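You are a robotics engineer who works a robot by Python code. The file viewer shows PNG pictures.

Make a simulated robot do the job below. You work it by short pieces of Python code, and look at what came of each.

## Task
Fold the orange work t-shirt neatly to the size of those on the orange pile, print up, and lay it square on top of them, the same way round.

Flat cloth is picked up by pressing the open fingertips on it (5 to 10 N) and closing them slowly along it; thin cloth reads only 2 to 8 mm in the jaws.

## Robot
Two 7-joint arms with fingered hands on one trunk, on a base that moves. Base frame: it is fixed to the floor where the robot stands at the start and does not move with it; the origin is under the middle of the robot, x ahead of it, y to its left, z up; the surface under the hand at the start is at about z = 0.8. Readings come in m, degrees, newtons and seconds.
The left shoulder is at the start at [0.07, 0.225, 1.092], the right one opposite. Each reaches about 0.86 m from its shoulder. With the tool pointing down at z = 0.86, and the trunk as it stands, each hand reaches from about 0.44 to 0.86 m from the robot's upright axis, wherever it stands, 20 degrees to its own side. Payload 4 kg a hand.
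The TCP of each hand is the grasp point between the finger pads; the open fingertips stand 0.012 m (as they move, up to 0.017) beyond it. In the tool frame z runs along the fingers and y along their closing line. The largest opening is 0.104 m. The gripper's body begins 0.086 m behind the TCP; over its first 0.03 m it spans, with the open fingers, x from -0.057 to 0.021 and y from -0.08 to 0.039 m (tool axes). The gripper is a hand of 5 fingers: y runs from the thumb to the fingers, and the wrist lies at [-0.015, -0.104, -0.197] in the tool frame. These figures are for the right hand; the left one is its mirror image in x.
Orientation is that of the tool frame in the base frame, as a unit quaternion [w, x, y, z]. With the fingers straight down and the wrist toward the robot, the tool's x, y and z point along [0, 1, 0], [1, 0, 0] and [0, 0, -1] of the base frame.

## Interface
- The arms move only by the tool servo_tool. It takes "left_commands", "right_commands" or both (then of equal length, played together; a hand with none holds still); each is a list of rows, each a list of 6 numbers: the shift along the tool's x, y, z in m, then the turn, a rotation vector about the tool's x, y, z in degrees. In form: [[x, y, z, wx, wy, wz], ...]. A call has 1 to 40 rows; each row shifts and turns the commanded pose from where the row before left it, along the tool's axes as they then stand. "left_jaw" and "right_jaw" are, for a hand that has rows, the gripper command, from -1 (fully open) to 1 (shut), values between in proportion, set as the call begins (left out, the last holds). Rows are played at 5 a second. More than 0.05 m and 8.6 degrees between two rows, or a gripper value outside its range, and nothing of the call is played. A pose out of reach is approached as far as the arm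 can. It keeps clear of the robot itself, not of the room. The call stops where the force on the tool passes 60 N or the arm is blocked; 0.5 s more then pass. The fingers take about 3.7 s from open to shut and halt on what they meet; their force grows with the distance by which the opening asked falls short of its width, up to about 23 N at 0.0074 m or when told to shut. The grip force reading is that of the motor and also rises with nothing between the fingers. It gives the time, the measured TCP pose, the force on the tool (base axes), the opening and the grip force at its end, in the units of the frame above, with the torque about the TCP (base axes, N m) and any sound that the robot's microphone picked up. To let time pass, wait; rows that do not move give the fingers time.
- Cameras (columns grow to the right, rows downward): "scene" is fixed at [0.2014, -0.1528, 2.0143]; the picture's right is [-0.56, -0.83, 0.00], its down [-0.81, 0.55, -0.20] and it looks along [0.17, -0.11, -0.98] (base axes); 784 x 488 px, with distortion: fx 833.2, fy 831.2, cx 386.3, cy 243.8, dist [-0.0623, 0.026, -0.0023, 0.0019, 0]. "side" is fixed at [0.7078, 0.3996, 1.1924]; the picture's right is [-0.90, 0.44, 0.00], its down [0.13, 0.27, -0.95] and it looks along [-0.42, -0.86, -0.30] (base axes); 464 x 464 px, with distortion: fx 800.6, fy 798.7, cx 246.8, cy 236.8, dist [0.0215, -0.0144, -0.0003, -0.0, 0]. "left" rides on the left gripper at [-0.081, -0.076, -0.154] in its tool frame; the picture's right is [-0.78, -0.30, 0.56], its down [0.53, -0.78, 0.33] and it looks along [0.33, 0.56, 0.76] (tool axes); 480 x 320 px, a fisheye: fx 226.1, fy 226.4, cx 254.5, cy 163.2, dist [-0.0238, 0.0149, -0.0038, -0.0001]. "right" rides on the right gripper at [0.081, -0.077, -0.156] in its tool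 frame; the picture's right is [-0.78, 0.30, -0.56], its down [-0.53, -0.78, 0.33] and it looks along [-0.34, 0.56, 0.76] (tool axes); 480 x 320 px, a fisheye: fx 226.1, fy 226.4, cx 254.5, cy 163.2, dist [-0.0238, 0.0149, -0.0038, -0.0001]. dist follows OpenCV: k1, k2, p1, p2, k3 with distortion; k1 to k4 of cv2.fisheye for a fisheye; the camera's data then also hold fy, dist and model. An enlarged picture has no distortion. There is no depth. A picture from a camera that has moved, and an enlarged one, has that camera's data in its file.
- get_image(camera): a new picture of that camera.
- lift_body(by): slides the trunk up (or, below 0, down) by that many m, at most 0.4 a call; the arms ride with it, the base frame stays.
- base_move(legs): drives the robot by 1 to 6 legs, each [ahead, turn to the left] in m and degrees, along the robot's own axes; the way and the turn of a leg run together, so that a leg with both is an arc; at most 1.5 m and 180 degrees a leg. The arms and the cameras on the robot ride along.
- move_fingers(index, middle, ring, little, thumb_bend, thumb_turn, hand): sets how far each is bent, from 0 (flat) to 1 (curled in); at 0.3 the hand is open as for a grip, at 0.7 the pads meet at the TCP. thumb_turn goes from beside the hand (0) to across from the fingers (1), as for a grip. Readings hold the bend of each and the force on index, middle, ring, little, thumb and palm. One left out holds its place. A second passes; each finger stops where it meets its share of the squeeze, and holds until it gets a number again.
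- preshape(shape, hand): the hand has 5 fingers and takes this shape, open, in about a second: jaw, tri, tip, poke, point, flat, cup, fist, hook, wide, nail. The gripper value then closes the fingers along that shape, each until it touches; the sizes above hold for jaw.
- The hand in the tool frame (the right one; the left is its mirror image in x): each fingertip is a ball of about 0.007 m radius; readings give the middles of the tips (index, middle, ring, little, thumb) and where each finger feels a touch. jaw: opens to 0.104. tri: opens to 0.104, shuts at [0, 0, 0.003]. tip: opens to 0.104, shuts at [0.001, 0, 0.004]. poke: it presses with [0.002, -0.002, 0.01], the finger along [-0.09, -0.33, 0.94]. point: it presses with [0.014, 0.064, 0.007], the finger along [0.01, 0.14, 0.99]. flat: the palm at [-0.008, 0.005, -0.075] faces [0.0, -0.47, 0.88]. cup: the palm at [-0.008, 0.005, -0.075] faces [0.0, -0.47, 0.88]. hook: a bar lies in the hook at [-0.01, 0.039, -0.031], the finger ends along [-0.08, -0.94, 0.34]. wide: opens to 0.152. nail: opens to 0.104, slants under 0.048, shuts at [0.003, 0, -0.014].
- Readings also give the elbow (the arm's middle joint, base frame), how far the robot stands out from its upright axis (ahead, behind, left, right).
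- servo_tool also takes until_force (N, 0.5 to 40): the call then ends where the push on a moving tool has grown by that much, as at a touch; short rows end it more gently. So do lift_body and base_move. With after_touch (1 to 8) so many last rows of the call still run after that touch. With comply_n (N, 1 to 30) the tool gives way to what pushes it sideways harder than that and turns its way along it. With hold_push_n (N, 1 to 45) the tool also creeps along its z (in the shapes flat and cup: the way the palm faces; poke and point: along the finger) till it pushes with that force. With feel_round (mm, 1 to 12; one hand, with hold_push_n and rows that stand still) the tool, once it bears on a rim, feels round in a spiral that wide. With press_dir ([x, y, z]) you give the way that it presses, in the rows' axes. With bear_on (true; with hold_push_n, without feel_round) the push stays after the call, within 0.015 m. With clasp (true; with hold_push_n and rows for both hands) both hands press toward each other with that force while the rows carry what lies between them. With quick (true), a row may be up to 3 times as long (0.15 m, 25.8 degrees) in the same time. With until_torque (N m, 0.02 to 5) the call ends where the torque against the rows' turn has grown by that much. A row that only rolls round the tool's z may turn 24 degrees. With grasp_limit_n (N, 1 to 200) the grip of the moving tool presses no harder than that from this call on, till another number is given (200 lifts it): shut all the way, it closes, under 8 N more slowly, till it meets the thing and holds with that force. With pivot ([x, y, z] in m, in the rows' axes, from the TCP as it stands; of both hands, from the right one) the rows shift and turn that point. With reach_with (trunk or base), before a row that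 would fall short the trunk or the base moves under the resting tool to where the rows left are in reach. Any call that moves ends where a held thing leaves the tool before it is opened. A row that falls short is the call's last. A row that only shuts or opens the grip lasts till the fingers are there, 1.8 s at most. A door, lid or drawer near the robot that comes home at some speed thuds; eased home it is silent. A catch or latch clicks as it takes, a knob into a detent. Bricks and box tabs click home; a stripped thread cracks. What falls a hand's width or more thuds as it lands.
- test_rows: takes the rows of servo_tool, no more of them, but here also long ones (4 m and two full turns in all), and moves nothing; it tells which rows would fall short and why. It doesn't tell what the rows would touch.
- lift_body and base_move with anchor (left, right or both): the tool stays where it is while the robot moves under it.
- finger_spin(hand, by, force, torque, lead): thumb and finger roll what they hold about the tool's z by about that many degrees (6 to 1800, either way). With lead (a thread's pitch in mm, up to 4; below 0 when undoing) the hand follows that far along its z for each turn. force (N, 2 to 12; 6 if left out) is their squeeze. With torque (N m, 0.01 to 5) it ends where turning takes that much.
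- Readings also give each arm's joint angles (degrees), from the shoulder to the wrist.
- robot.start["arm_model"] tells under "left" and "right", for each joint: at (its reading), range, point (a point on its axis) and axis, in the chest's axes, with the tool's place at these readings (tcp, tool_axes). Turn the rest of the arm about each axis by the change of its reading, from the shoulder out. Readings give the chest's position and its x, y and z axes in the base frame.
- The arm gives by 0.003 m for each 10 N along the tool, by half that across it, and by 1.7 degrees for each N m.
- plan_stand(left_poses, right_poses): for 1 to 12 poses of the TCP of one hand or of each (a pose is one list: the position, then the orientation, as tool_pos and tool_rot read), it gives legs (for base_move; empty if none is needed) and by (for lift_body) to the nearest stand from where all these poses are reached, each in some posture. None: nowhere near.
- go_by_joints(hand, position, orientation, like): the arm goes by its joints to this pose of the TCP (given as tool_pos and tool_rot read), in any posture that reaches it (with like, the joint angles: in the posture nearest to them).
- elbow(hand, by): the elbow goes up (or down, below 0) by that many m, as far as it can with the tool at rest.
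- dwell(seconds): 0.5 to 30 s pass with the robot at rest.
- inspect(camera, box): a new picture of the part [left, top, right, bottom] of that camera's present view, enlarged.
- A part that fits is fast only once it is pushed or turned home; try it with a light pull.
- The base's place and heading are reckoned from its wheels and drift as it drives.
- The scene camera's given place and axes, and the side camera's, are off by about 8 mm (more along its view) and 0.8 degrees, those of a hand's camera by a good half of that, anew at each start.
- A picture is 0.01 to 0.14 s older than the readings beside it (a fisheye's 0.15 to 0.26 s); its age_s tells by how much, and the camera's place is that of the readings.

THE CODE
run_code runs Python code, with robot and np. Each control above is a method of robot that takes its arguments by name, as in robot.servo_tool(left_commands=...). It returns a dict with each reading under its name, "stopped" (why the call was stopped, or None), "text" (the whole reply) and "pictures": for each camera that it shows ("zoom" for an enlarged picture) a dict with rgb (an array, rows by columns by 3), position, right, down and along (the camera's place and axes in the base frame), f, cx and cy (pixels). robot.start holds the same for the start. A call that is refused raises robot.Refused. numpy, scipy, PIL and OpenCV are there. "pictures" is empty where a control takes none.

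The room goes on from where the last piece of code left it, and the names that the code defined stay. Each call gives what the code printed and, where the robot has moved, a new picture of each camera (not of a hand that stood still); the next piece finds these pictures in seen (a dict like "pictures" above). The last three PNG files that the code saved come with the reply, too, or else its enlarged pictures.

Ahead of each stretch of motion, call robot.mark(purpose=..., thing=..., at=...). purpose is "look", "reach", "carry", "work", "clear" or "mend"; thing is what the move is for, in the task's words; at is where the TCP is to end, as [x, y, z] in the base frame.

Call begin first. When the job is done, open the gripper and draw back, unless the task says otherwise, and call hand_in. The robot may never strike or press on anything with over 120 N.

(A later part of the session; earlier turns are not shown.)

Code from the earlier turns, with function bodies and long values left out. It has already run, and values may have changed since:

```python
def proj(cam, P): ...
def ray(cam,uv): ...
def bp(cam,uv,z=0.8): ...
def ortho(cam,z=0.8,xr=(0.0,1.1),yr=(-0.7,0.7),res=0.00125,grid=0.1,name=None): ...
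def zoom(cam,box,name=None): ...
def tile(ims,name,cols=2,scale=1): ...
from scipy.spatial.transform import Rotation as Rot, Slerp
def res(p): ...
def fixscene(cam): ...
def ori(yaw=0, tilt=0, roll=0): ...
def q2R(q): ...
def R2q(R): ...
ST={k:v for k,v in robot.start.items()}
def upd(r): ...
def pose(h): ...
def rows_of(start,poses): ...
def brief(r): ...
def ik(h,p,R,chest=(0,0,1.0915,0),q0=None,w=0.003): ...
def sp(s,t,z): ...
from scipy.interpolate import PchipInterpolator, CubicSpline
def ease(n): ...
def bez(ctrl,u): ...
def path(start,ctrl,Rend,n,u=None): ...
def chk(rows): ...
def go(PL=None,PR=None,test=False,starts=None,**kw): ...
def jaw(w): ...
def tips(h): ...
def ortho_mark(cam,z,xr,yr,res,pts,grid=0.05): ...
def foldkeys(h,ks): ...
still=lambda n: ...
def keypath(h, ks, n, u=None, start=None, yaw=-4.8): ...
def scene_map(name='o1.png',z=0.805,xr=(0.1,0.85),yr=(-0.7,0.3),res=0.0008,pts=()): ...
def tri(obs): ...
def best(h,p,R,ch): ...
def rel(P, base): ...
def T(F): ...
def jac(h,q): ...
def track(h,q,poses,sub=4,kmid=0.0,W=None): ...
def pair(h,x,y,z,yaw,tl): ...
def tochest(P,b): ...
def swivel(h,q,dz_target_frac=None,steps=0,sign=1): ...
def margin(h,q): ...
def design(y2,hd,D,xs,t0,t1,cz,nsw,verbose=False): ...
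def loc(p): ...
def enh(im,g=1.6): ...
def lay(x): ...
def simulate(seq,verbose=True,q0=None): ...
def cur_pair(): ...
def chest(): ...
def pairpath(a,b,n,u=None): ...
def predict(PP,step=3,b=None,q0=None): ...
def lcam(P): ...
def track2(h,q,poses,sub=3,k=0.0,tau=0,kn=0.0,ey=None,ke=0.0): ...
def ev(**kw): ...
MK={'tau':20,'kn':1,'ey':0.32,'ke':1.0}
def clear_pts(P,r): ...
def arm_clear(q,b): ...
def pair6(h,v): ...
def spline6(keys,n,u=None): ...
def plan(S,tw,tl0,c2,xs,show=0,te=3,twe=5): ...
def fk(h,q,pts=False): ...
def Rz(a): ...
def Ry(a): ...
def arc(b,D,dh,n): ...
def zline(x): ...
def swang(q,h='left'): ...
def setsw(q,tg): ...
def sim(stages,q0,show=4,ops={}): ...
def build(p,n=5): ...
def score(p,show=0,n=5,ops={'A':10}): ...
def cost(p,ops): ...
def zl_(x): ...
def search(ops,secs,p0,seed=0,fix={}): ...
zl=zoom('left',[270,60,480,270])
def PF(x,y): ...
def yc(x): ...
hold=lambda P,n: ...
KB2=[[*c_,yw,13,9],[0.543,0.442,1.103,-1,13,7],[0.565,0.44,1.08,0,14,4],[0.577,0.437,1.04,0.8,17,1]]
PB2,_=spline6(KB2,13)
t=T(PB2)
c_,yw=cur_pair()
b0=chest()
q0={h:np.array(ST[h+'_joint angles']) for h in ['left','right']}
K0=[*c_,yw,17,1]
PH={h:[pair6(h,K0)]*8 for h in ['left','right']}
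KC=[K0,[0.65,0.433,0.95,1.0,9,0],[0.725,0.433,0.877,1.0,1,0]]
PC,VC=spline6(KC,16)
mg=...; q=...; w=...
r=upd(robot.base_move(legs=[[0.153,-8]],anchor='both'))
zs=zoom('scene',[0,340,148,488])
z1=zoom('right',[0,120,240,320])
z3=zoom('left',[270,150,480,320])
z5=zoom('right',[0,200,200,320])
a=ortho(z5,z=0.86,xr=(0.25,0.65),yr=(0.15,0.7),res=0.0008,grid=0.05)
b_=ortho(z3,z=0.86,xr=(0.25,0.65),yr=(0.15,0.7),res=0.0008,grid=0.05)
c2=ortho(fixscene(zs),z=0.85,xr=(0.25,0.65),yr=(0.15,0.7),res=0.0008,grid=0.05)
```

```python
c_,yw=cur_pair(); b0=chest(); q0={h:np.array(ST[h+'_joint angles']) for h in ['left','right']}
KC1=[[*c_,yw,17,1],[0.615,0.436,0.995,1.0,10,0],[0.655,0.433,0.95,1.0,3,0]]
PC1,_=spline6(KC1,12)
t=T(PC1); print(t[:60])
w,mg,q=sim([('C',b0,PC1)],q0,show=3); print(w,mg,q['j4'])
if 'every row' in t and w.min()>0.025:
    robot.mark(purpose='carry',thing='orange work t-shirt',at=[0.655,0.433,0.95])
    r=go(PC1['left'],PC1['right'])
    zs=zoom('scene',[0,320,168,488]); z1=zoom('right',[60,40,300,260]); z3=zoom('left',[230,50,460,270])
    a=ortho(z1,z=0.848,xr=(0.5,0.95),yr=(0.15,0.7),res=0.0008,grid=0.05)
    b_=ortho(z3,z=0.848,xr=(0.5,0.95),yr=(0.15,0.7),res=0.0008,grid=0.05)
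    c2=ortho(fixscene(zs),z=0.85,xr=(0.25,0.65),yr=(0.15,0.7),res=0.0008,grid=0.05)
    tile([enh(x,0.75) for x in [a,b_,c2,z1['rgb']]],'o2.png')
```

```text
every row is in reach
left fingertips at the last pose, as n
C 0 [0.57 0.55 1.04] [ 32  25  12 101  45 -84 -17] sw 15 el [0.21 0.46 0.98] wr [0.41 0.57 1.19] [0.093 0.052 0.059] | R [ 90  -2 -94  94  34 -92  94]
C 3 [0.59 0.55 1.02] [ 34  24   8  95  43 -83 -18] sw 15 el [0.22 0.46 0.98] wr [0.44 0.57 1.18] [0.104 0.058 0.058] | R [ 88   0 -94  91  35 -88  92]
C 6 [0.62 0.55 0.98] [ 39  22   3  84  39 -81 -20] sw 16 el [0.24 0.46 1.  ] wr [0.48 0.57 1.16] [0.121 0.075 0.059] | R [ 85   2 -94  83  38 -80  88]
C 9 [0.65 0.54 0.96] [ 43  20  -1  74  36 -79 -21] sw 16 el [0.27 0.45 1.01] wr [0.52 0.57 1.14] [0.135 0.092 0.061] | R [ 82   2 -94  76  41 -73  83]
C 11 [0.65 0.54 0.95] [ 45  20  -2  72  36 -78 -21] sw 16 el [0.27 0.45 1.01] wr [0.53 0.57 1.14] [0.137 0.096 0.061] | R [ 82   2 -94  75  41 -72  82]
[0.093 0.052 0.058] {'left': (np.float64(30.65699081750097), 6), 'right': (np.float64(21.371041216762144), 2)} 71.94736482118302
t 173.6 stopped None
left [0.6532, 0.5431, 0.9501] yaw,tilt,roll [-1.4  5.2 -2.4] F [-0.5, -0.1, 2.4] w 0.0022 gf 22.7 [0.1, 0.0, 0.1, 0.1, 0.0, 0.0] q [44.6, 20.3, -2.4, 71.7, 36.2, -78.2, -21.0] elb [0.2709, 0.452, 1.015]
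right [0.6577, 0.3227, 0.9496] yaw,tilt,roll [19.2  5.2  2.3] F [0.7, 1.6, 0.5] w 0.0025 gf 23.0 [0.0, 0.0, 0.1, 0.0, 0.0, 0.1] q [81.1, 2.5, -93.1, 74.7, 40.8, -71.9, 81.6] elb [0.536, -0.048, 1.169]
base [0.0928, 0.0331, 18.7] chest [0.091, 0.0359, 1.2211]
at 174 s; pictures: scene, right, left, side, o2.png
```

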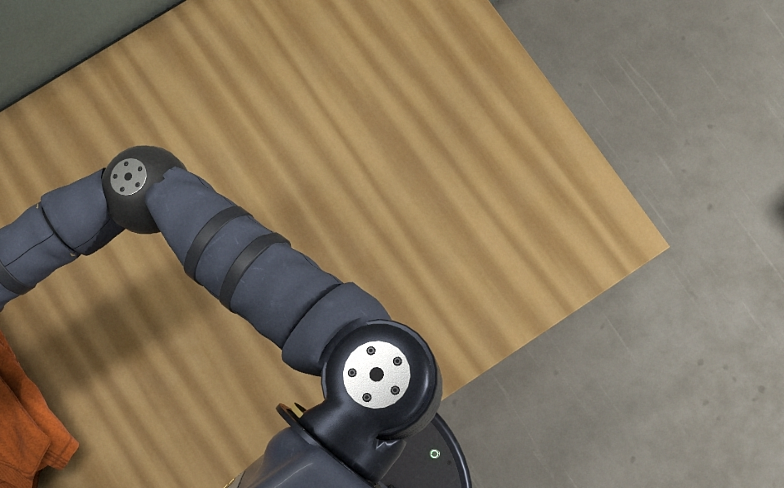

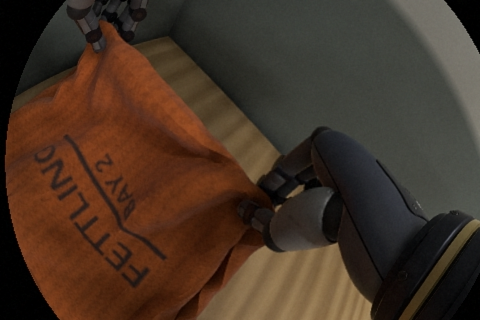

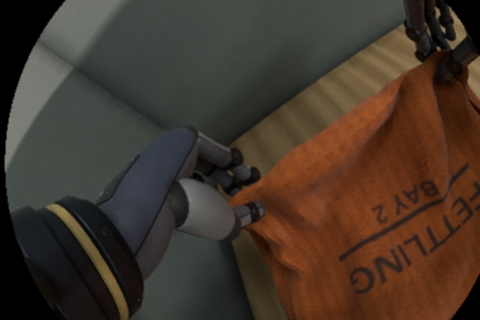

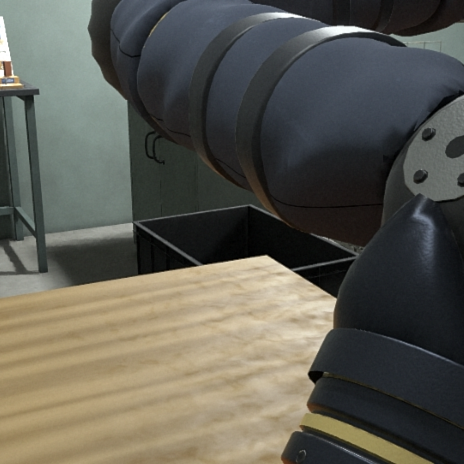

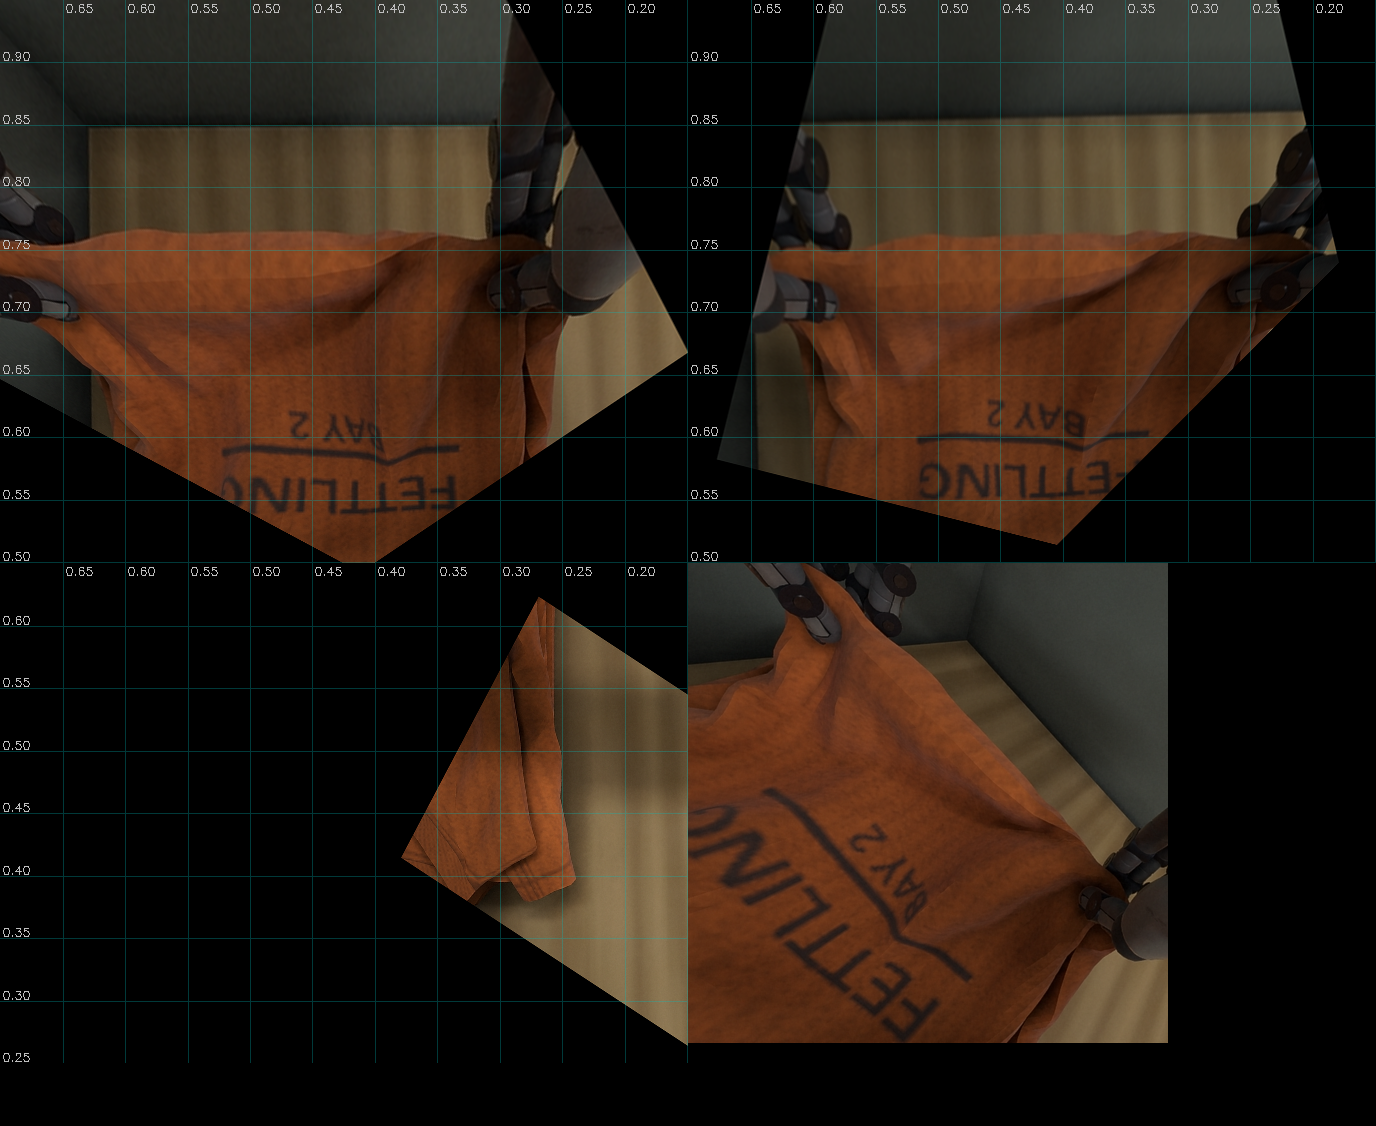

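```python
zA=zoom('right',[110,10,260,160]); zB=zoom('left',[200,60,400,260]); zC=zoom('left',[200,200,360,320])
ims=[ortho(zz,z=0.8,xr=(0.55,0.97),yr=(0.3,0.75),res=0.0008,grid=0.05) for zz in [zA,zB,zC]]
ims.append(ortho(zl,z=0.8,xr=(0.55,0.97),yr=(0.3,0.75),res=0.0008,grid=0.05))
tile([enh(x,0.8) for x in ims],'o2.png')
for zz in (zA,zB): print(zz['position'])
print(tips('left'),tips('right'))
```

```text
[0.5461 0.3618 1.1006]
[0.5611 0.4713 1.0998]
[[0.66297718 0.5319393  0.94574275]
 [0.66445221 0.55339617 0.94503772]
 [0.65839671 0.57114027 0.94884007]
 [0.6569168  0.58677168 0.9602838 ]
 [0.64612367 0.54130193 0.94793149]] [[0.66936617 0.32654199 0.9459945 ]
 [0.6674029  0.31405359 0.94640105]
 [0.66793802 0.29651322 0.94905611]
 [0.67490878 0.28405876 0.96027014]
 [0.65229966 0.32715439 0.94981149]]
at 174 s; pictures: o2.png
```

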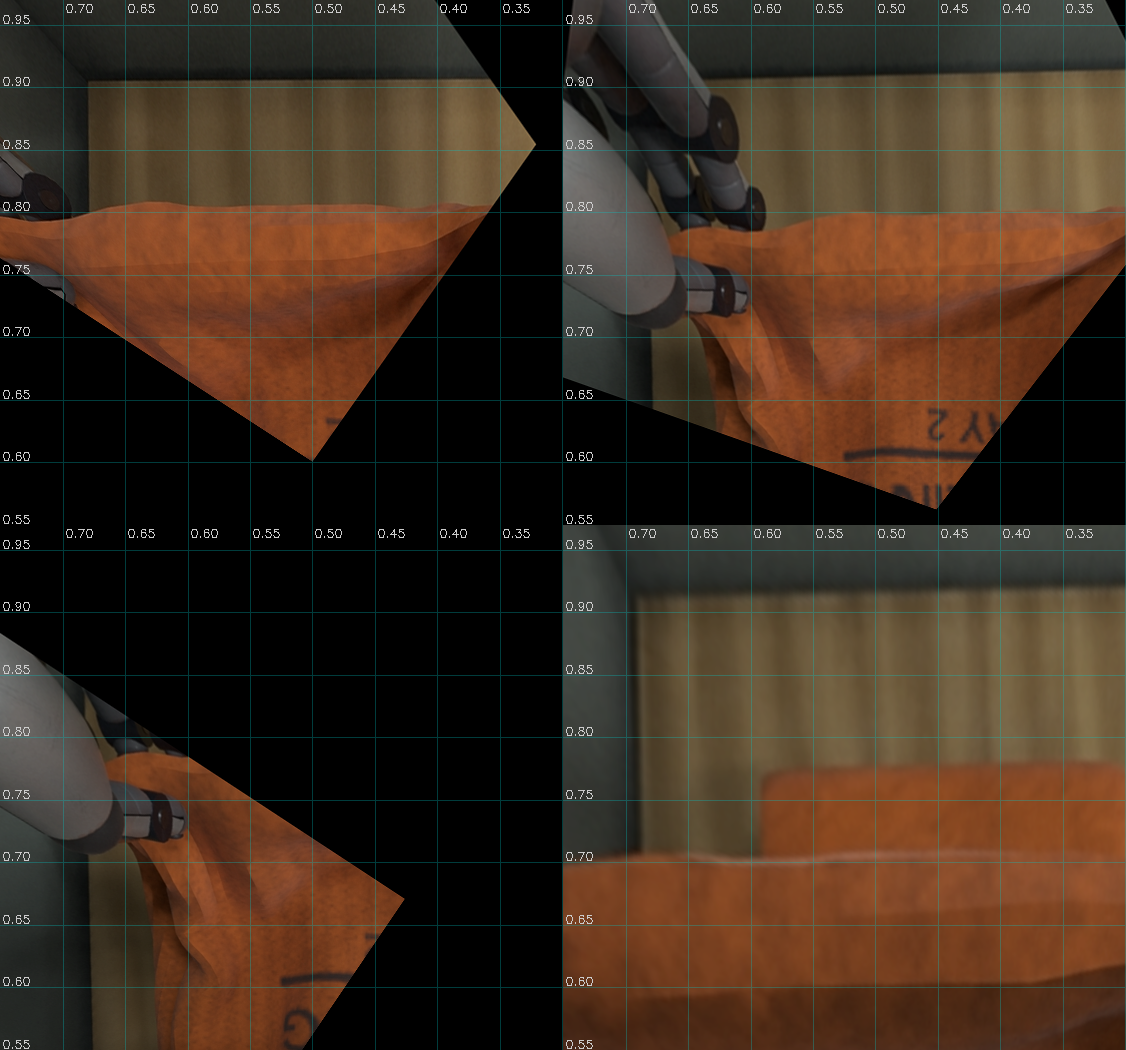

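```python
c_,yw=cur_pair(); b0=chest(); q0={h:np.array(ST[h+'_joint angles']) for h in ['left','right']}
KC2=[[*c_,yw,3,0],[0.693,0.431,0.91,0.8,1,0],[0.718,0.430,0.878,0.8,0,0]]
PC2,_=spline6(KC2,11)
t=T(PC2); print(t[:60])
w,mg,q=sim([('C',b0,PC2)],q0,show=3); print(w,mg,q['j4'])
if 'every row' in t and w.min()>0.025:
    robot.mark(purpose='carry',thing='orange work t-shirt',at=[0.718,0.43,0.878])
    r=go(PC2['left'],PC2['right'])
    zs=zoom('scene',[0,320,168,488]); z1=zoom('right',[20,40,300,320]); z3=zoom('left',[220,60,480,320])
    a=ortho(z1,z=0.86,xr=(0.45,0.9),yr=(0.15,0.7),res=0.0008,grid=0.05)
    b_=ortho(z3,z=0.86,xr=(0.45,0.9),yr=(0.15,0.7),res=0.0008,grid=0.05)
    c2=ortho(fixscene(zs),z=0.85,xr=(0.25,0.65),yr=(0.15,0.7),res=0.0008,grid=0.05)
    tile([enh(x,0.75) for x in [a,b_,c2,z1['rgb']]],'o2.png')
```

```text
every row is in reach
left fingertips at the last pose, as n
C 0 [0.65 0.54 0.95] [ 45  20  -3  71  36 -78 -21] sw 16 el [0.27 0.45 1.01] wr [0.53 0.57 1.13] [0.137 0.096 0.062] | R [ 79   3 -90  74  38 -73  79]
C 3 [0.67 0.54 0.93] [ 47  18  -4  64  35 -74 -23] sw 16 el [0.29 0.45 1.02] wr [0.56 0.57 1.12] [0.145 0.11  0.062] | R [ 80   2 -93  69  42 -68  79]
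C 6 [0.7  0.54 0.9 ] [ 52  16  -6  51  34 -68 -26] sw 15 el [0.31 0.44 1.04] wr [0.59 0.57 1.09] [0.155 0.128 0.063] | R [ 75   0 -90  60  40 -63  72]
C 9 [0.72 0.54 0.88] [ 56  14  -8  41  35 -62 -29] sw 15 el [0.32 0.43 1.06] wr [0.6  0.57 1.07] [0.16  0.139 0.064] | R [ 75  -2 -94  53  44 -57  71]
C 10 [0.72 0.54 0.88] [ 56  14  -8  40  35 -62 -29] sw 15 el [0.32 0.43 1.06] wr [0.6  0.57 1.07] [0.161 0.139 0.064] | R [ 73  -2 -89  53  40 -59  69]
[0.137 0.096 0.062] {'left': (np.float64(37.20967447189979), 6), 'right': (np.float64(21.343052096040203), 2)} 39.91347419381271
t 177.0 stopped None
left [0.7161, 0.5394, 0.8774] yaw,tilt,roll [-1.4  2.5 -2.3] F [-1.1, -0.1, 2.7] w 0.0022 gf 22.9 [0.1, 0.1, 0.0, 0.1, 0.1, 0.0] q [55.5, 13.8, -6.5, 40.6, 33.8, -61.8, -29.6] elb [0.324, 0.431, 1.056]
right [0.7186, 0.3196, 0.8784] yaw,tilt,roll [19.   2.3  3.2] F [0.7, 1.4, 1.2] w 0.0025 gf 22.4 [0.0, 0.0, 0.0, 0.0, 0.0, 0.0] q [75.4, -1.6, -94.2, 53.0, 44.1, -57.1, 70.9] elb [0.521, -0.028, 1.136]
base [0.0928, 0.0331, 18.7] chest [0.0905, 0.036, 1.2208]
at 177 s; pictures: scene, right, left, side, o2.png
```

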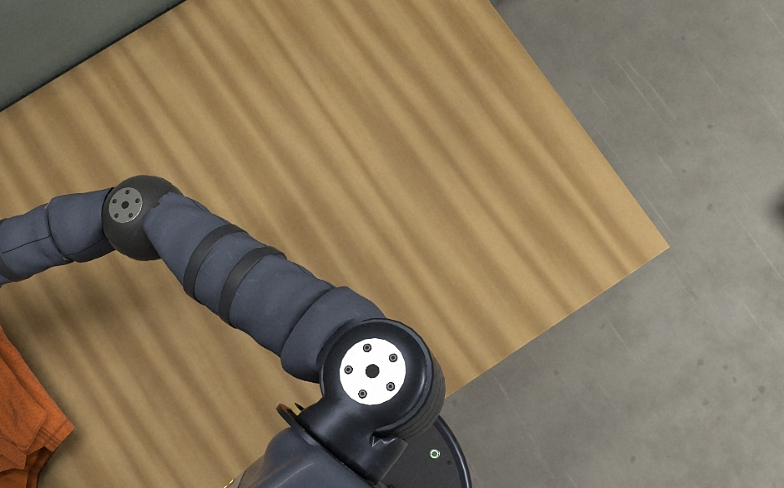

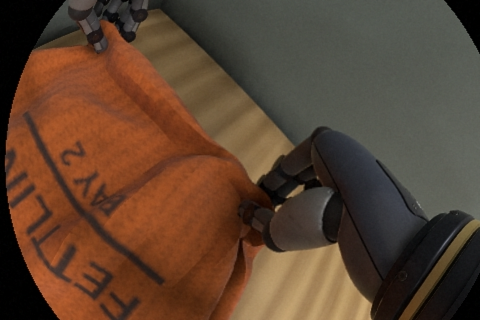

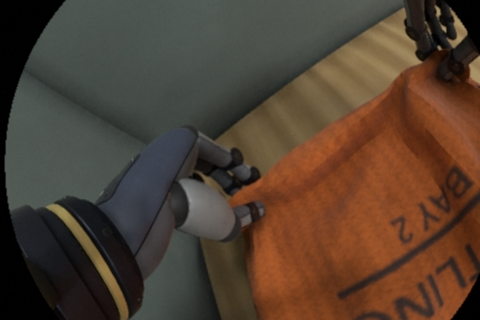

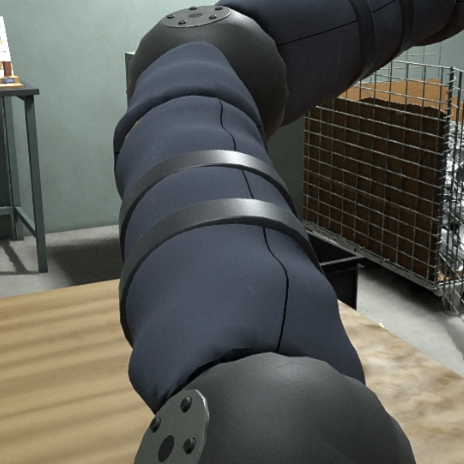

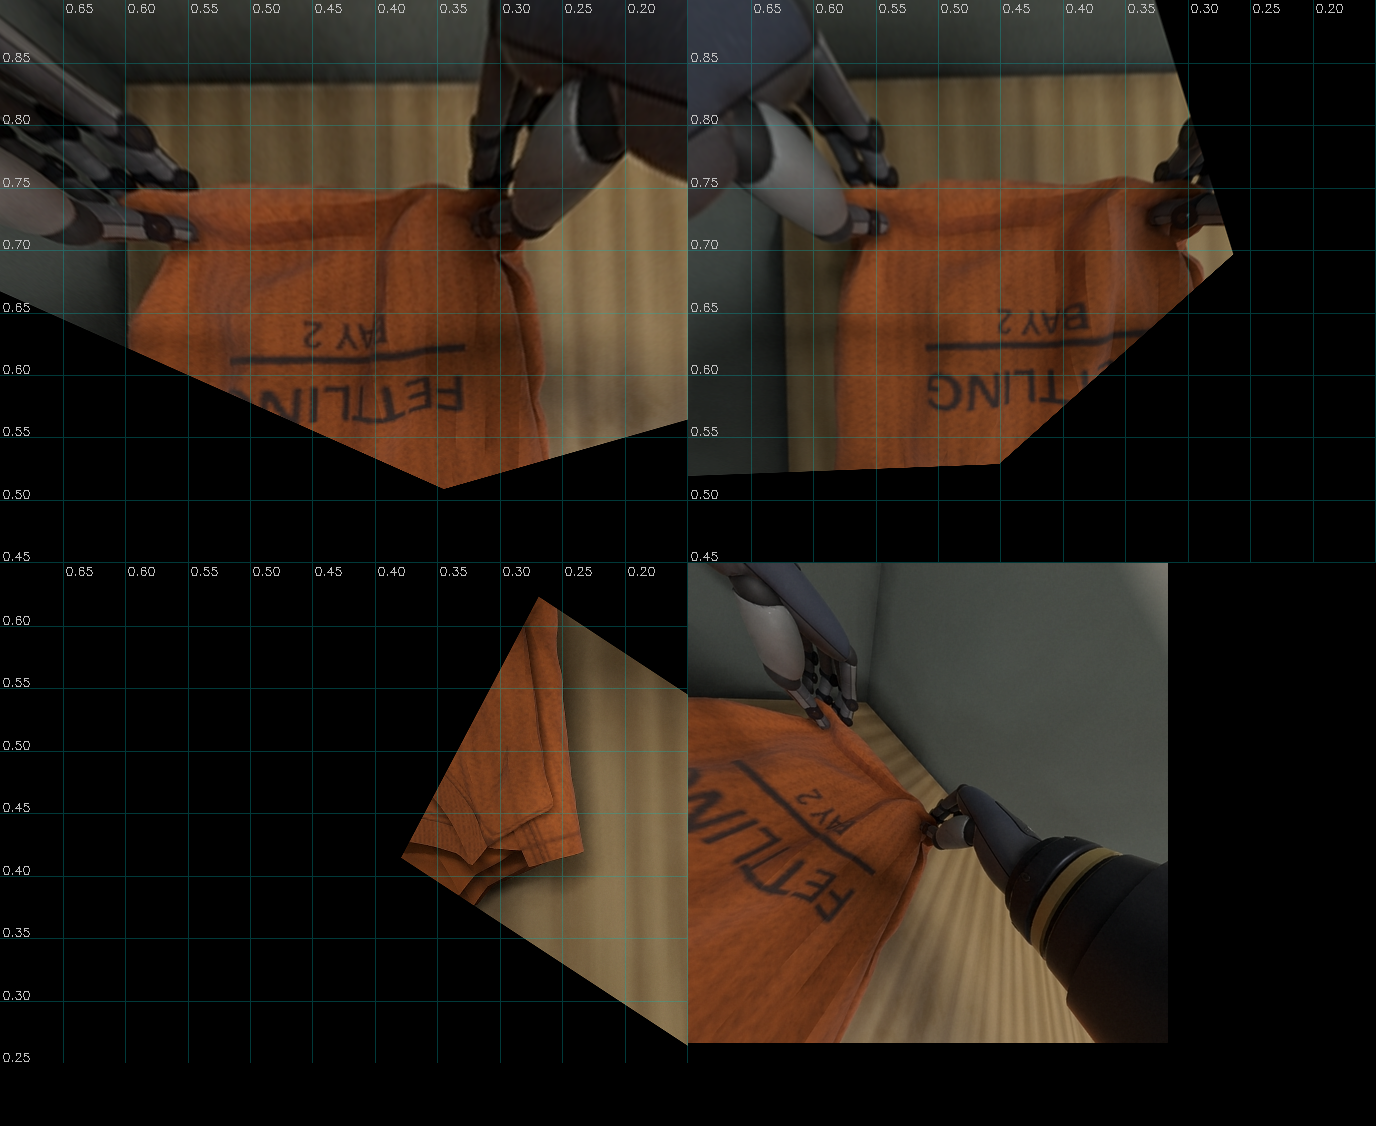

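```python
c_,yw=cur_pair(); b0=chest(); q0={h:np.array(ST[h+'_joint angles']) for h in ['left','right']}
K0=[*c_,yw,0,0]
KD=[K0,[c_[0]-0.003,c_[1],0.92,yw,0,0],[0.67,0.425,1.0,yw,0,0],[0.60,0.415,1.08,yw,-3,0]]
PD,_=spline6(KD,16)
PD={h:[pose(h)]*5+PD[h] for h in PD}
t=T(PD); print(t[:200])
w,mg,q=sim([('D',b0,PD)],q0,show=3); print(w,mg,q['j4'])
if 'every row' in t and w.min()>0.03:
    robot.mark(purpose='clear',thing='orange work t-shirt',at=[0.60,0.415,1.08])
    r=go(PD['left'],PD['right'],left_jaw=jaw(0.034),right_jaw=jaw(0.034))
```

```text
every row is in reach
left fingertips at the last pose, as now bent (base frame): [[0.609, 0.514, 1.076], [0.61, 0.536, 1.075], [0.604, 0.554, 1.078], [0.604, 0.569, 1.091], [0.592, 0.524, 1.079]]
rig
D 0 [0.72 0.54 0.88] [ 56  14  -7  41  34 -62 -29] sw 14 el [0.32 0.43 1.06] wr [0.6  0.57 1.07] [0.161 0.14  0.065] | R [ 73  -1 -89  53  40 -59  69]
D 3 [0.72 0.54 0.88] [ 56  15  -9  41  36 -61 -29] sw 16 el [0.32 0.44 1.06] wr [0.6  0.57 1.07] [0.159 0.137 0.065] | R [ 75  -1 -94  53  44 -57  71]
D 6 [0.72 0.54 0.89] [ 56  16 -11  41  37 -62 -28] sw 18 el [0.32 0.44 1.06] wr [0.6  0.57 1.08] [0.158 0.134 0.064] | R [ 74  -1 -89  54  41 -60  69]
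D 9 [0.71 0.54 0.93] [ 57  17 -12  49  37 -69 -23] sw 20 el [0.32 0.45 1.06] wr [0.6  0.57 1.12] [0.154 0.126 0.064] | R [ 80   1 -92  60  46 -63  71]
D 12 [0.67 0.54 0.99] [ 54  21 -10  65  38 -81 -17] sw 21 el [0.3  0.47 1.06] wr [0.56 0.56 1.18] [0.141 0.104 0.068] | R [ 85   4 -89  72  48 -73  75]
D 15 [0.63 0.53 1.04] [ 54  25  -9  77  40 -92 -12] sw 21 el [0.28 0.48 1.06] wr [0.53 0.56 1.24] [0.13  0.086 0.073] | R [ 89   5 -86  81  52 -81  78]
D 18 [0.61 0.53 1.07] [ 54  27  -8  83  43 -99  -9] sw 22 el [0.28 0.49 1.07] wr [0.5  0.55 1.27] [0.124 0.075 0.077] | R [ 92   5 -84  85  56 -86  80]
D 20 [0.6  0.52 1.08] [  55   29   -9   84   44 -100   -7] sw 24 el [0.27 0.5  1.07] wr [0.5  0.55 1.28] [0.119 0.067 0.078] | R [ 92   5 -83  86  56 -87  81]
[0.119 0.067 0.064] {'left': (np.float64(15.147984607587091), 6), 'right': (np.float64(21.518080281895937), 2)} 40.31273205103551
t 186.8 stopped None
left [0.5999, 0.5256, 1.0806] yaw,tilt,roll [-1.7 -0.4 -2.8] F [-0.4, 1.5, 1.8] w 0.0349 gf 0.2 [0.0, 0.0, 0.0, 0.0, 0.1, 0.1] q [54.4, 23.0, -2.1, 84.2, 37.4, -103.6, -11.7] elb [0.291, 0.475, 1.059]
right [0.602, 0.3057, 1.08] yaw,tilt,roll [18.4 -0.3  3.9] F [1.7, -0.1, -0.5] w 0.0356 gf 0.0 [0.0, 0.0, 0.1, 0.0, 0.0, 0.0] q [92.7, 5.1, -83.4, 86.0, 56.5, -87.3, 81.1] elb [0.544, -0.061, 1.238]
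base [0.0928, 0.0331, 18.7] chest [0.0907, 0.0359, 1.2199]
at 187 s; pictures: scene, right, left, side
```

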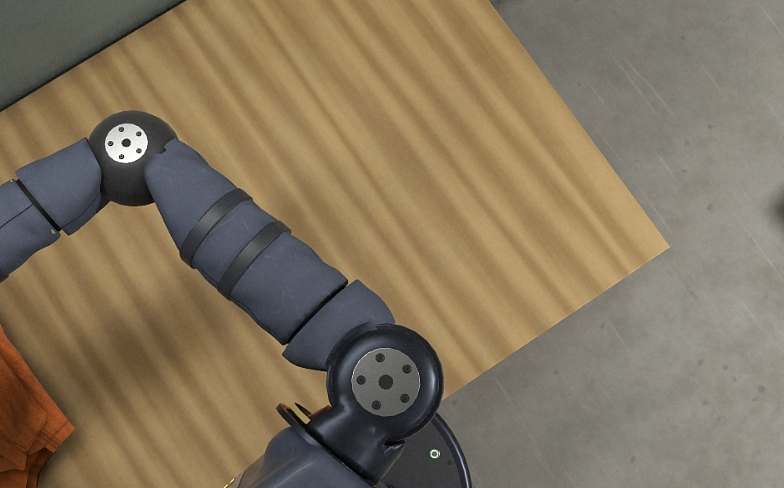

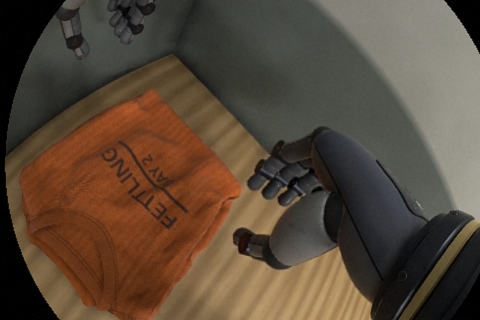

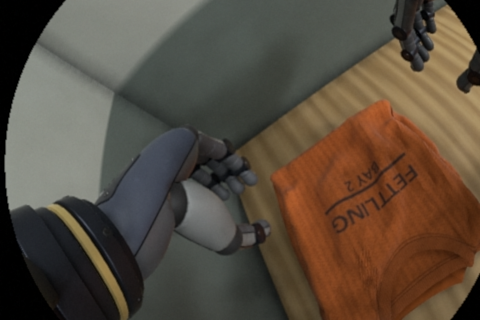

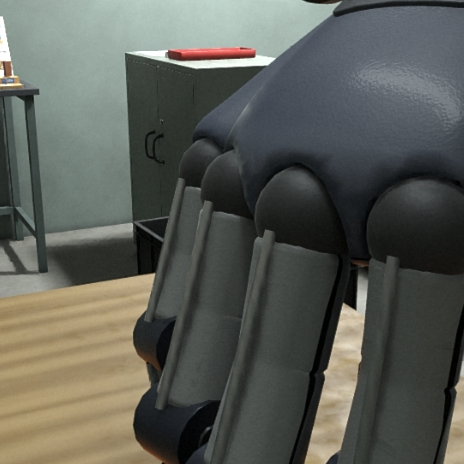

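```python
zs=zoom('scene',[0,320,168,488]); z1=zoom('right',[10,80,250,320]); z3=zoom('left',[260,90,480,320])
a=ortho(z1,z=0.862,xr=(0.33,0.8),yr=(0.2,0.67),res=0.0006,grid=0.05)
b_=ortho(z3,z=0.862,xr=(0.33,0.8),yr=(0.2,0.67),res=0.0006,grid=0.05)
tile([enh(x,0.8) for x in [a,b_]],'o1.png')
c2=ortho(fixscene(zs),z=0.85,xr=(0.33,0.63),yr=(0.2,0.42),res=0.0004,grid=0.05)
tile([c2,zs['rgb']],'o2.png')
tile([z1['rgb'],z3['rgb']],'o3.png',scale=1.7)
print(z1['position'],z3['position'])
```

```text
[0.5069 0.3467 1.2412] [0.5229 0.4549 1.2395]
at 187 s; pictures: o1.png, o2.png, o3.png
```

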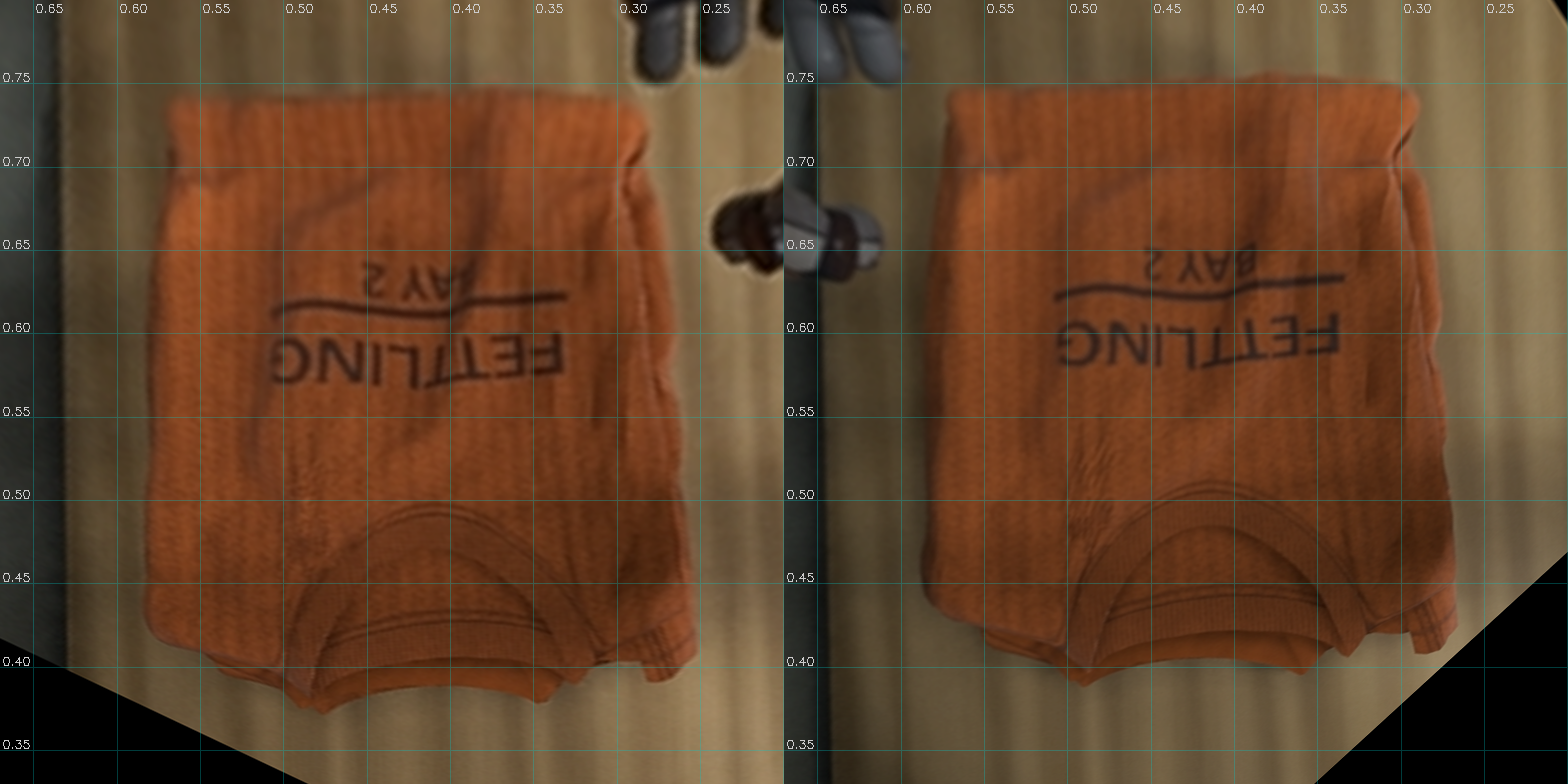

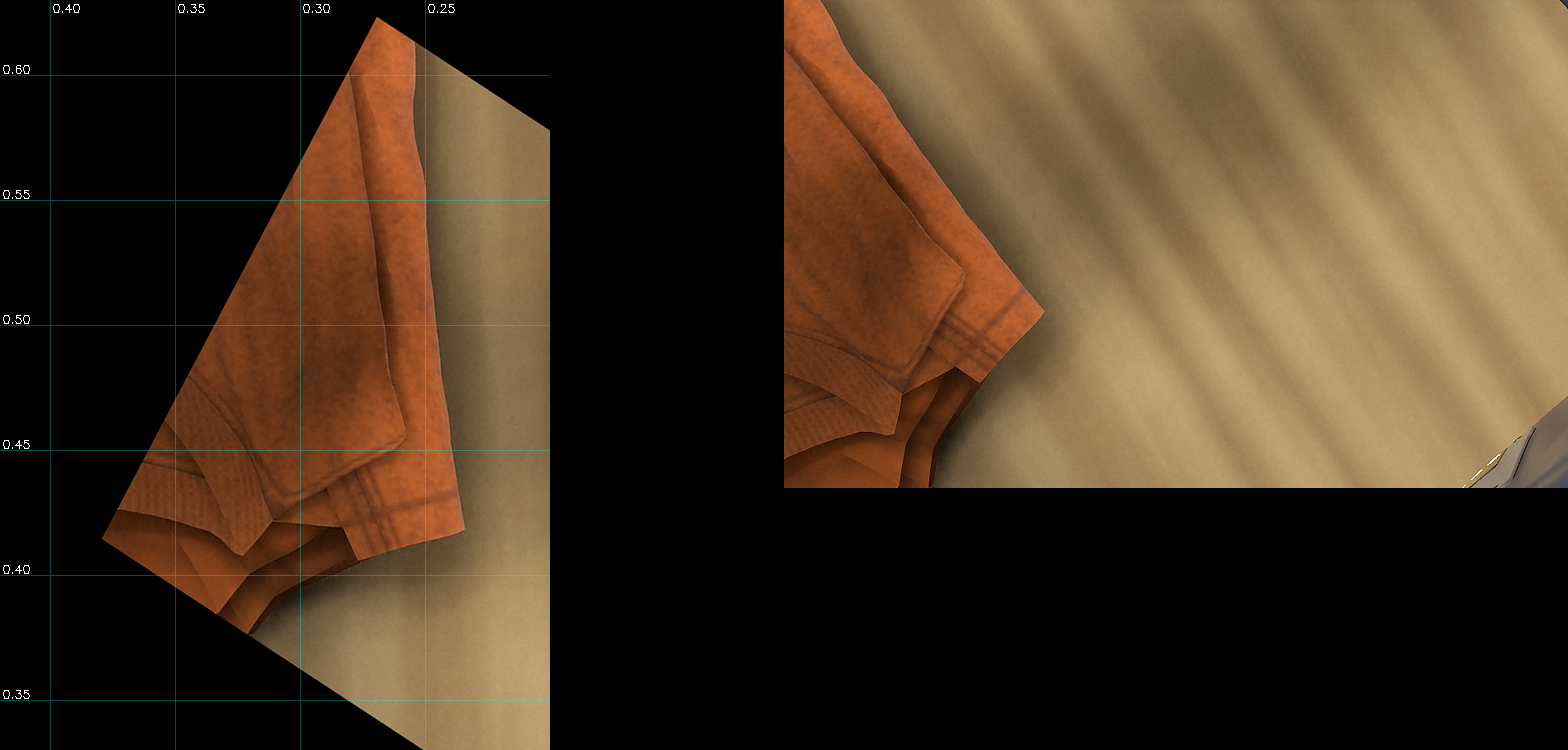

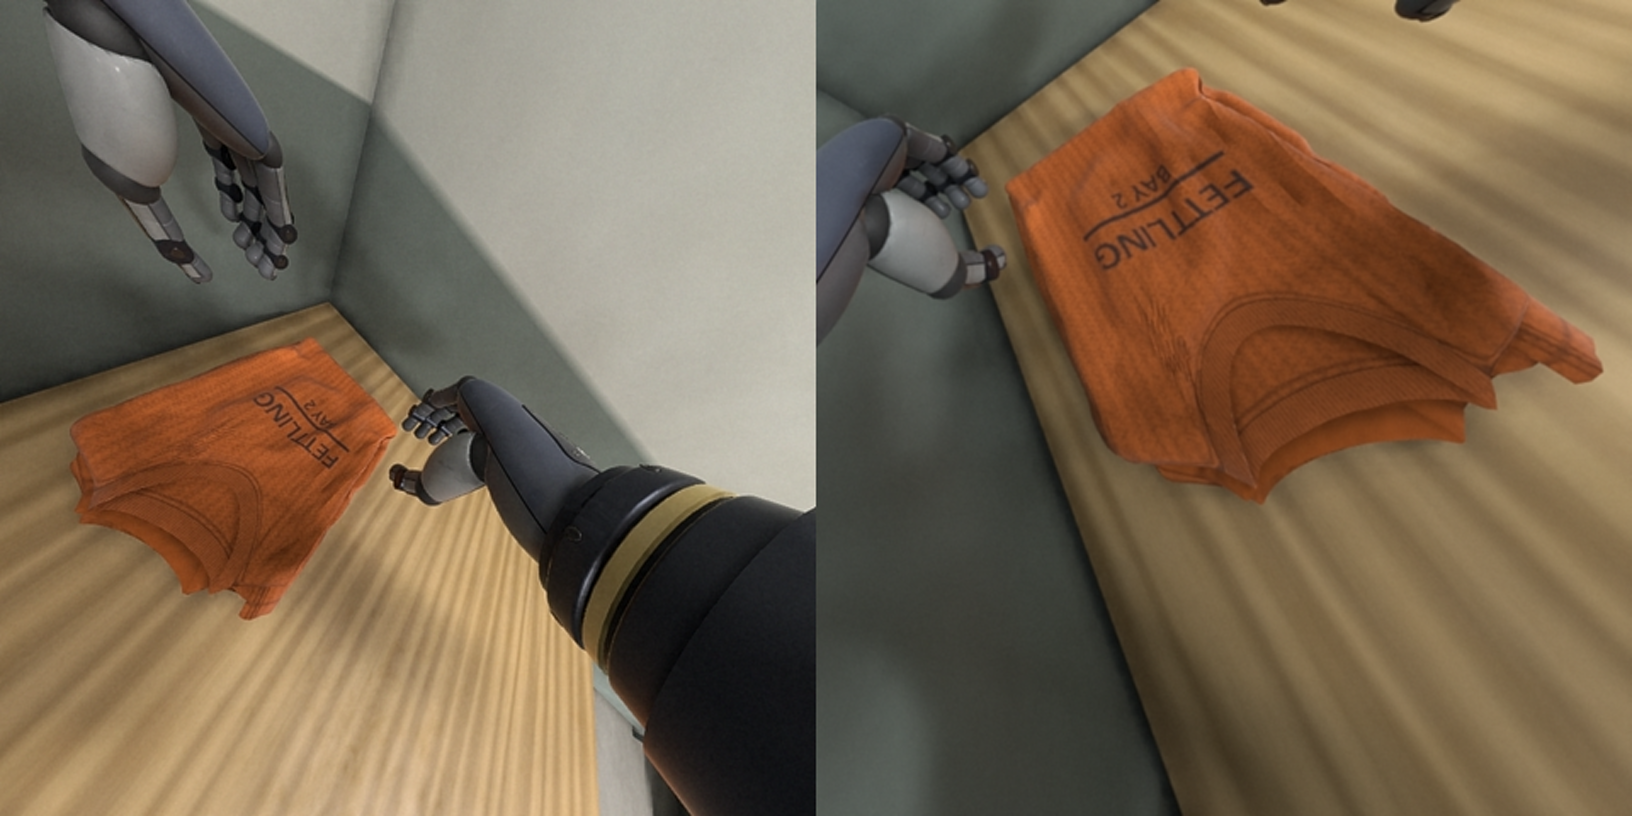

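```python
b0=chest(); qR=np.array(ST['right_joint angles']); p0,R0_=pose('right')
FP=np.array([0.4075,0.287,0.855])
def plan_R(yaw,tilt,roll=0,n=24):
    Rt=ori(yaw,tilt,roll); back=Rz(yaw)@np.array([-1,0,0])
    pre=FP+back*0.05+[0,0,0.004]
    keys=np.array([p0,[0.50,0.27,1.03],pre+back*0.0+[0.005,-0.005,0.06],pre])
    d=np.r_[0,np.cumsum(np.linalg.norm(np.diff(keys,axis=0),axis=1))]; u=ease(n)
    Pp=PchipInterpolator(d/d[-1],keys)(u)
    rv=Rot.from_matrix(R0_.T@Rt).as_rotvec()
    A=[(Pp[i],R0_@Rot.from_rotvec(rv*min(1,u[i]/0.9)).as_matrix()) for i in range(n)]
    B=[(pre+(FP-pre)*s,Rt) for s in np.linspace(0.25,1,4)]
    C=[(FP+np.array([0,0.06,0.018])*s,Rt) for s in np.linspace(0.25,1,4)]
    return A,B,C
for yaw,tilt in [(20,45),(30,45),(45,45),(60,45),(30,35),(45,35)]:
    A,B,C=plan_R(yaw,tilt)
    O=track2('right',qR,[tochest(P,b0) for P in A+B+C],**MK)
    mg=min(margin('right',o[0]) for o in O)
    Wd=fk('right',O[-5][0],True)[2]@Rz(b0[3]).T+b0[:3]
    print(yaw,tilt,mg,O[-5][0].round(0),'el',Wd[3].round(2),'wr',Wd[5].round(2),T({'right':A+B+C}).split('\n')[0][:200])
```

```text
20 45 (np.float64(-15.478648519416083), 6) [ 13.  -2. -86.  94. -68. -87.  82.] el [ 0.29 -0.1   0.9 ] wr [0.21 0.2  0.92] right hand would fall short: row 14, 15, 16, 17, 18, 19, 20, 21, 22, 23 (row 14: the arm would meet the robot's body; short by 0.003 m and 0.0 degrees; no clear posture reaches the last pose from here
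30 45 (np.float64(-10.776329028144758), 6) [ 21.   4. -92. 101. -60. -83.  84.] el [ 0.34 -0.12  0.91] wr [0.23 0.17 0.92] right hand would fall short: row 15, 16, 17, 18, 19, 20, 21, 22, 23 (row 15: the arm would meet the robot's body; short by 0.021 m and 3.0 degrees; another posture of the arm reaches the last pose; wi
45 45 (np.float64(4.600540878007919), 6) [  40.   11. -107.  107.  -48.  -80.   94.] el [ 0.44 -0.13  0.96] wr [0.27 0.13 0.92] right hand would fall short: row 16, 17, 18, 19, 20, 21, 22, 23 (row 16: the arm would meet the robot's body; short by 0.019 m and 3.0 degrees; another posture of the arm reaches the last pose; with r
60 45 (np.float64(10.602283148532678), 4) [  56.   14. -120.  110.  -44.  -70.  106.] el [ 0.5  -0.13  1.03] wr [0.31 0.09 0.92] every row is in reach
30 35 (np.float64(-4.563182546208921), 6) [ 28.   3. -94. 105. -43. -90.  81.] el [ 0.38 -0.1   0.93] wr [0.24 0.17 0.96] right hand would fall short: row 15, 16, 17, 18, 19, 20, 21, 22, 23 (row 15: the arm would meet the robot's body; short by 0.006 m and 1.0 degrees; another posture of the arm reaches the last pose; wi
45 35 (np.float64(8.861466249834322), 6) [  44.   10. -105.  111.  -33.  -81.   88.] el [ 0.45 -0.12  0.98] wr [0.28 0.14 0.96] right hand would fall short: row 17, 18, 19, 20, 21, 22, 23 (row 17: the arm would meet the robot's body; short by 0.016 m and 3.0 degrees; another posture of the arm reaches the last pose; with reach
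at 187 s; pictures: scene, side
```

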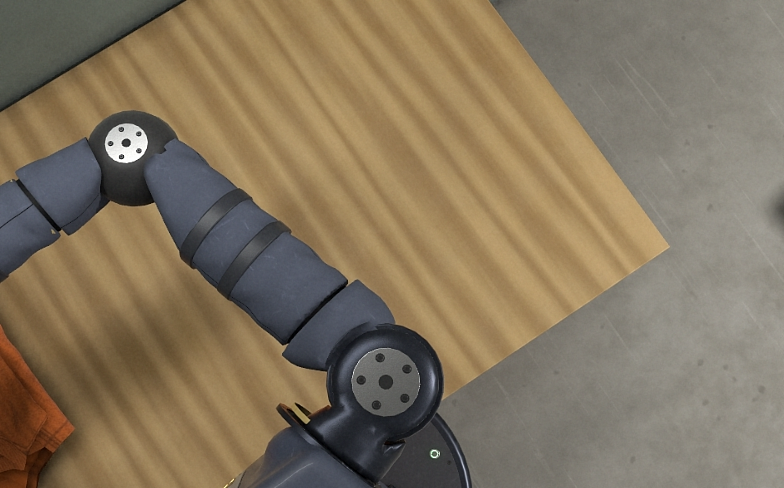

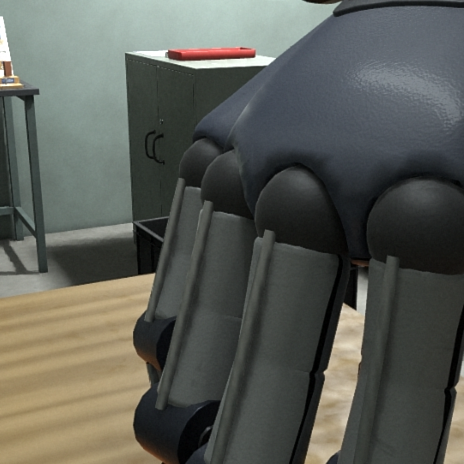

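```python
qL=np.array(ST['left_joint angles'])
for D,dh in [(-0.2,0),(-0.24,0),(-0.2,-5)]:
    bs=arc(b0,D,dh,10); b1=bs[-1]
    cl_=np.min([arm_clear(qL,b)[0] for b in bs],axis=0)
    pc,Rc=tochest(pose('right'),b0); p0=Rz(b1[3])@pc+b1[:3]; R0_=Rz(b1[3])@Rc
    print(D,dh,b1.round(3),cl_,p0.round(3))
    for yaw,tilt in [(20,45),(30,45),(40,45),(30,38)]:
        Rt=ori(yaw,tilt); back=Rz(yaw)@np.array([-1,0,0]); pre=FP+back*0.045+[0,0,0.004]
        A=path((p0,R0_),[pre+[0,0,0.1],pre],Rt,20)
        B=[(pre+(FP-pre)*s,Rt) for s in np.linspace(0.25,1,4)]; C=[(FP+np.array([0,0.06,0.018])*s,Rt) for s in np.linspace(0.25,1,4)]
        O=track2('right',qR,[tochest(P,b1) for P in A+B+C],**MK)
        mg=min(margin('right',o[0]) for o in O)
        Wd=fk('right',O[-5][0],True)[2]@Rz(b1[3]).T+b1[:3]
        # same rows tested from here (relative motion is the same)
        t=robot.test_rows(right_commands=rows_of((p0,R0_),A+B+C))['text'].split('\n')[0][:160]
        print('  ',yaw,tilt,round(mg[0]),mg[1],O[-5][0].round(0),'el',Wd[3].round(2),'wr',Wd[5].round(2),t)
```

```text
-0.2 0 [-0.099 -0.027  1.22  18.355] [0.057 0.068 0.083] [0.412 0.243 1.08 ]
   20 45 7 2 [ 43.  -5. -87.  71. -41. -76.  97.] el [ 0.23 -0.1   0.98] wr [0.21 0.2  0.92] every row is in reach
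   30 45 14 2 [ 44.   2. -88.  77. -40. -66.  96.] el [ 0.25 -0.14  0.98] wr [0.23 0.17 0.92] every row is in reach
   40 45 20 2 [ 46.   7. -90.  81. -40. -55.  98.] el [ 0.27 -0.16  0.99] wr [0.25 0.14 0.92] every row is in reach
   30 38 14 2 [ 50.   2. -92.  80. -26. -68.  94.] el [ 0.28 -0.13  1.01] wr [0.24 0.17 0.95] every row is in reach
-0.24 0 [-0.137 -0.04   1.22  18.355] [0.057 0.069 0.084] [0.374 0.23  1.08 ]
   20 45 4 2 [ 50.  -7. -92.  63. -34. -73. 102.] el [ 0.22 -0.1   1.01] wr [0.21 0.2  0.92] right hand would fall short: row 28 (row 28: the arm would meet the robot's body; short by 0.008 m and 0.0 degrees; the last pose is in reach with the trunk mov
   30 45 11 2 [ 47.  -0. -86.  69. -39. -60.  98.] el [ 0.22 -0.13  0.99] wr [0.23 0.17 0.92] every row is in reach
   40 45 17 2 [ 48.   5. -88.  73. -40. -49. 100.] el [ 0.24 -0.16  1.  ] wr [0.25 0.14 0.92] every row is in reach
   30 38 12 2 [ 49.  -0. -86.  72. -28. -61.  92.] el [ 0.23 -0.13  1.01] wr [0.24 0.17 0.95] every row is in reach
-0.2 -5 [-0.102 -0.019  1.22  13.355] [0.082 0.08  0.086] [0.431 0.205 1.08 ]
   20 45 3 2 [ 45.  -8. -92.  68. -38. -74.  99.] el [ 0.22 -0.1   0.99] wr [0.21 0.2  0.92] right hand would fall short: row 27, 28 (row 27: the arm would meet the robot's body; short by 0.008 m and 0.0 degrees; the last pose is in reach with the trunk
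   30 45 10 2 [ 45.  -2. -90.  74. -40. -63.  97.] el [ 0.24 -0.14  0.99] wr [0.23 0.17 0.92] every row is in reach
   40 45 16 2 [ 44.   3. -87.  78. -42. -50.  95.] el [ 0.24 -0.17  0.98] wr [0.25 0.14 0.92] every row is in reach
   30 38 10 2 [ 45.  -2. -86.  77. -31. -62.  88.] el [ 0.24 -0.14  0.99] wr [0.24 0.17 0.95] every row is in reach
at 187 s; pictures: scene, side
```

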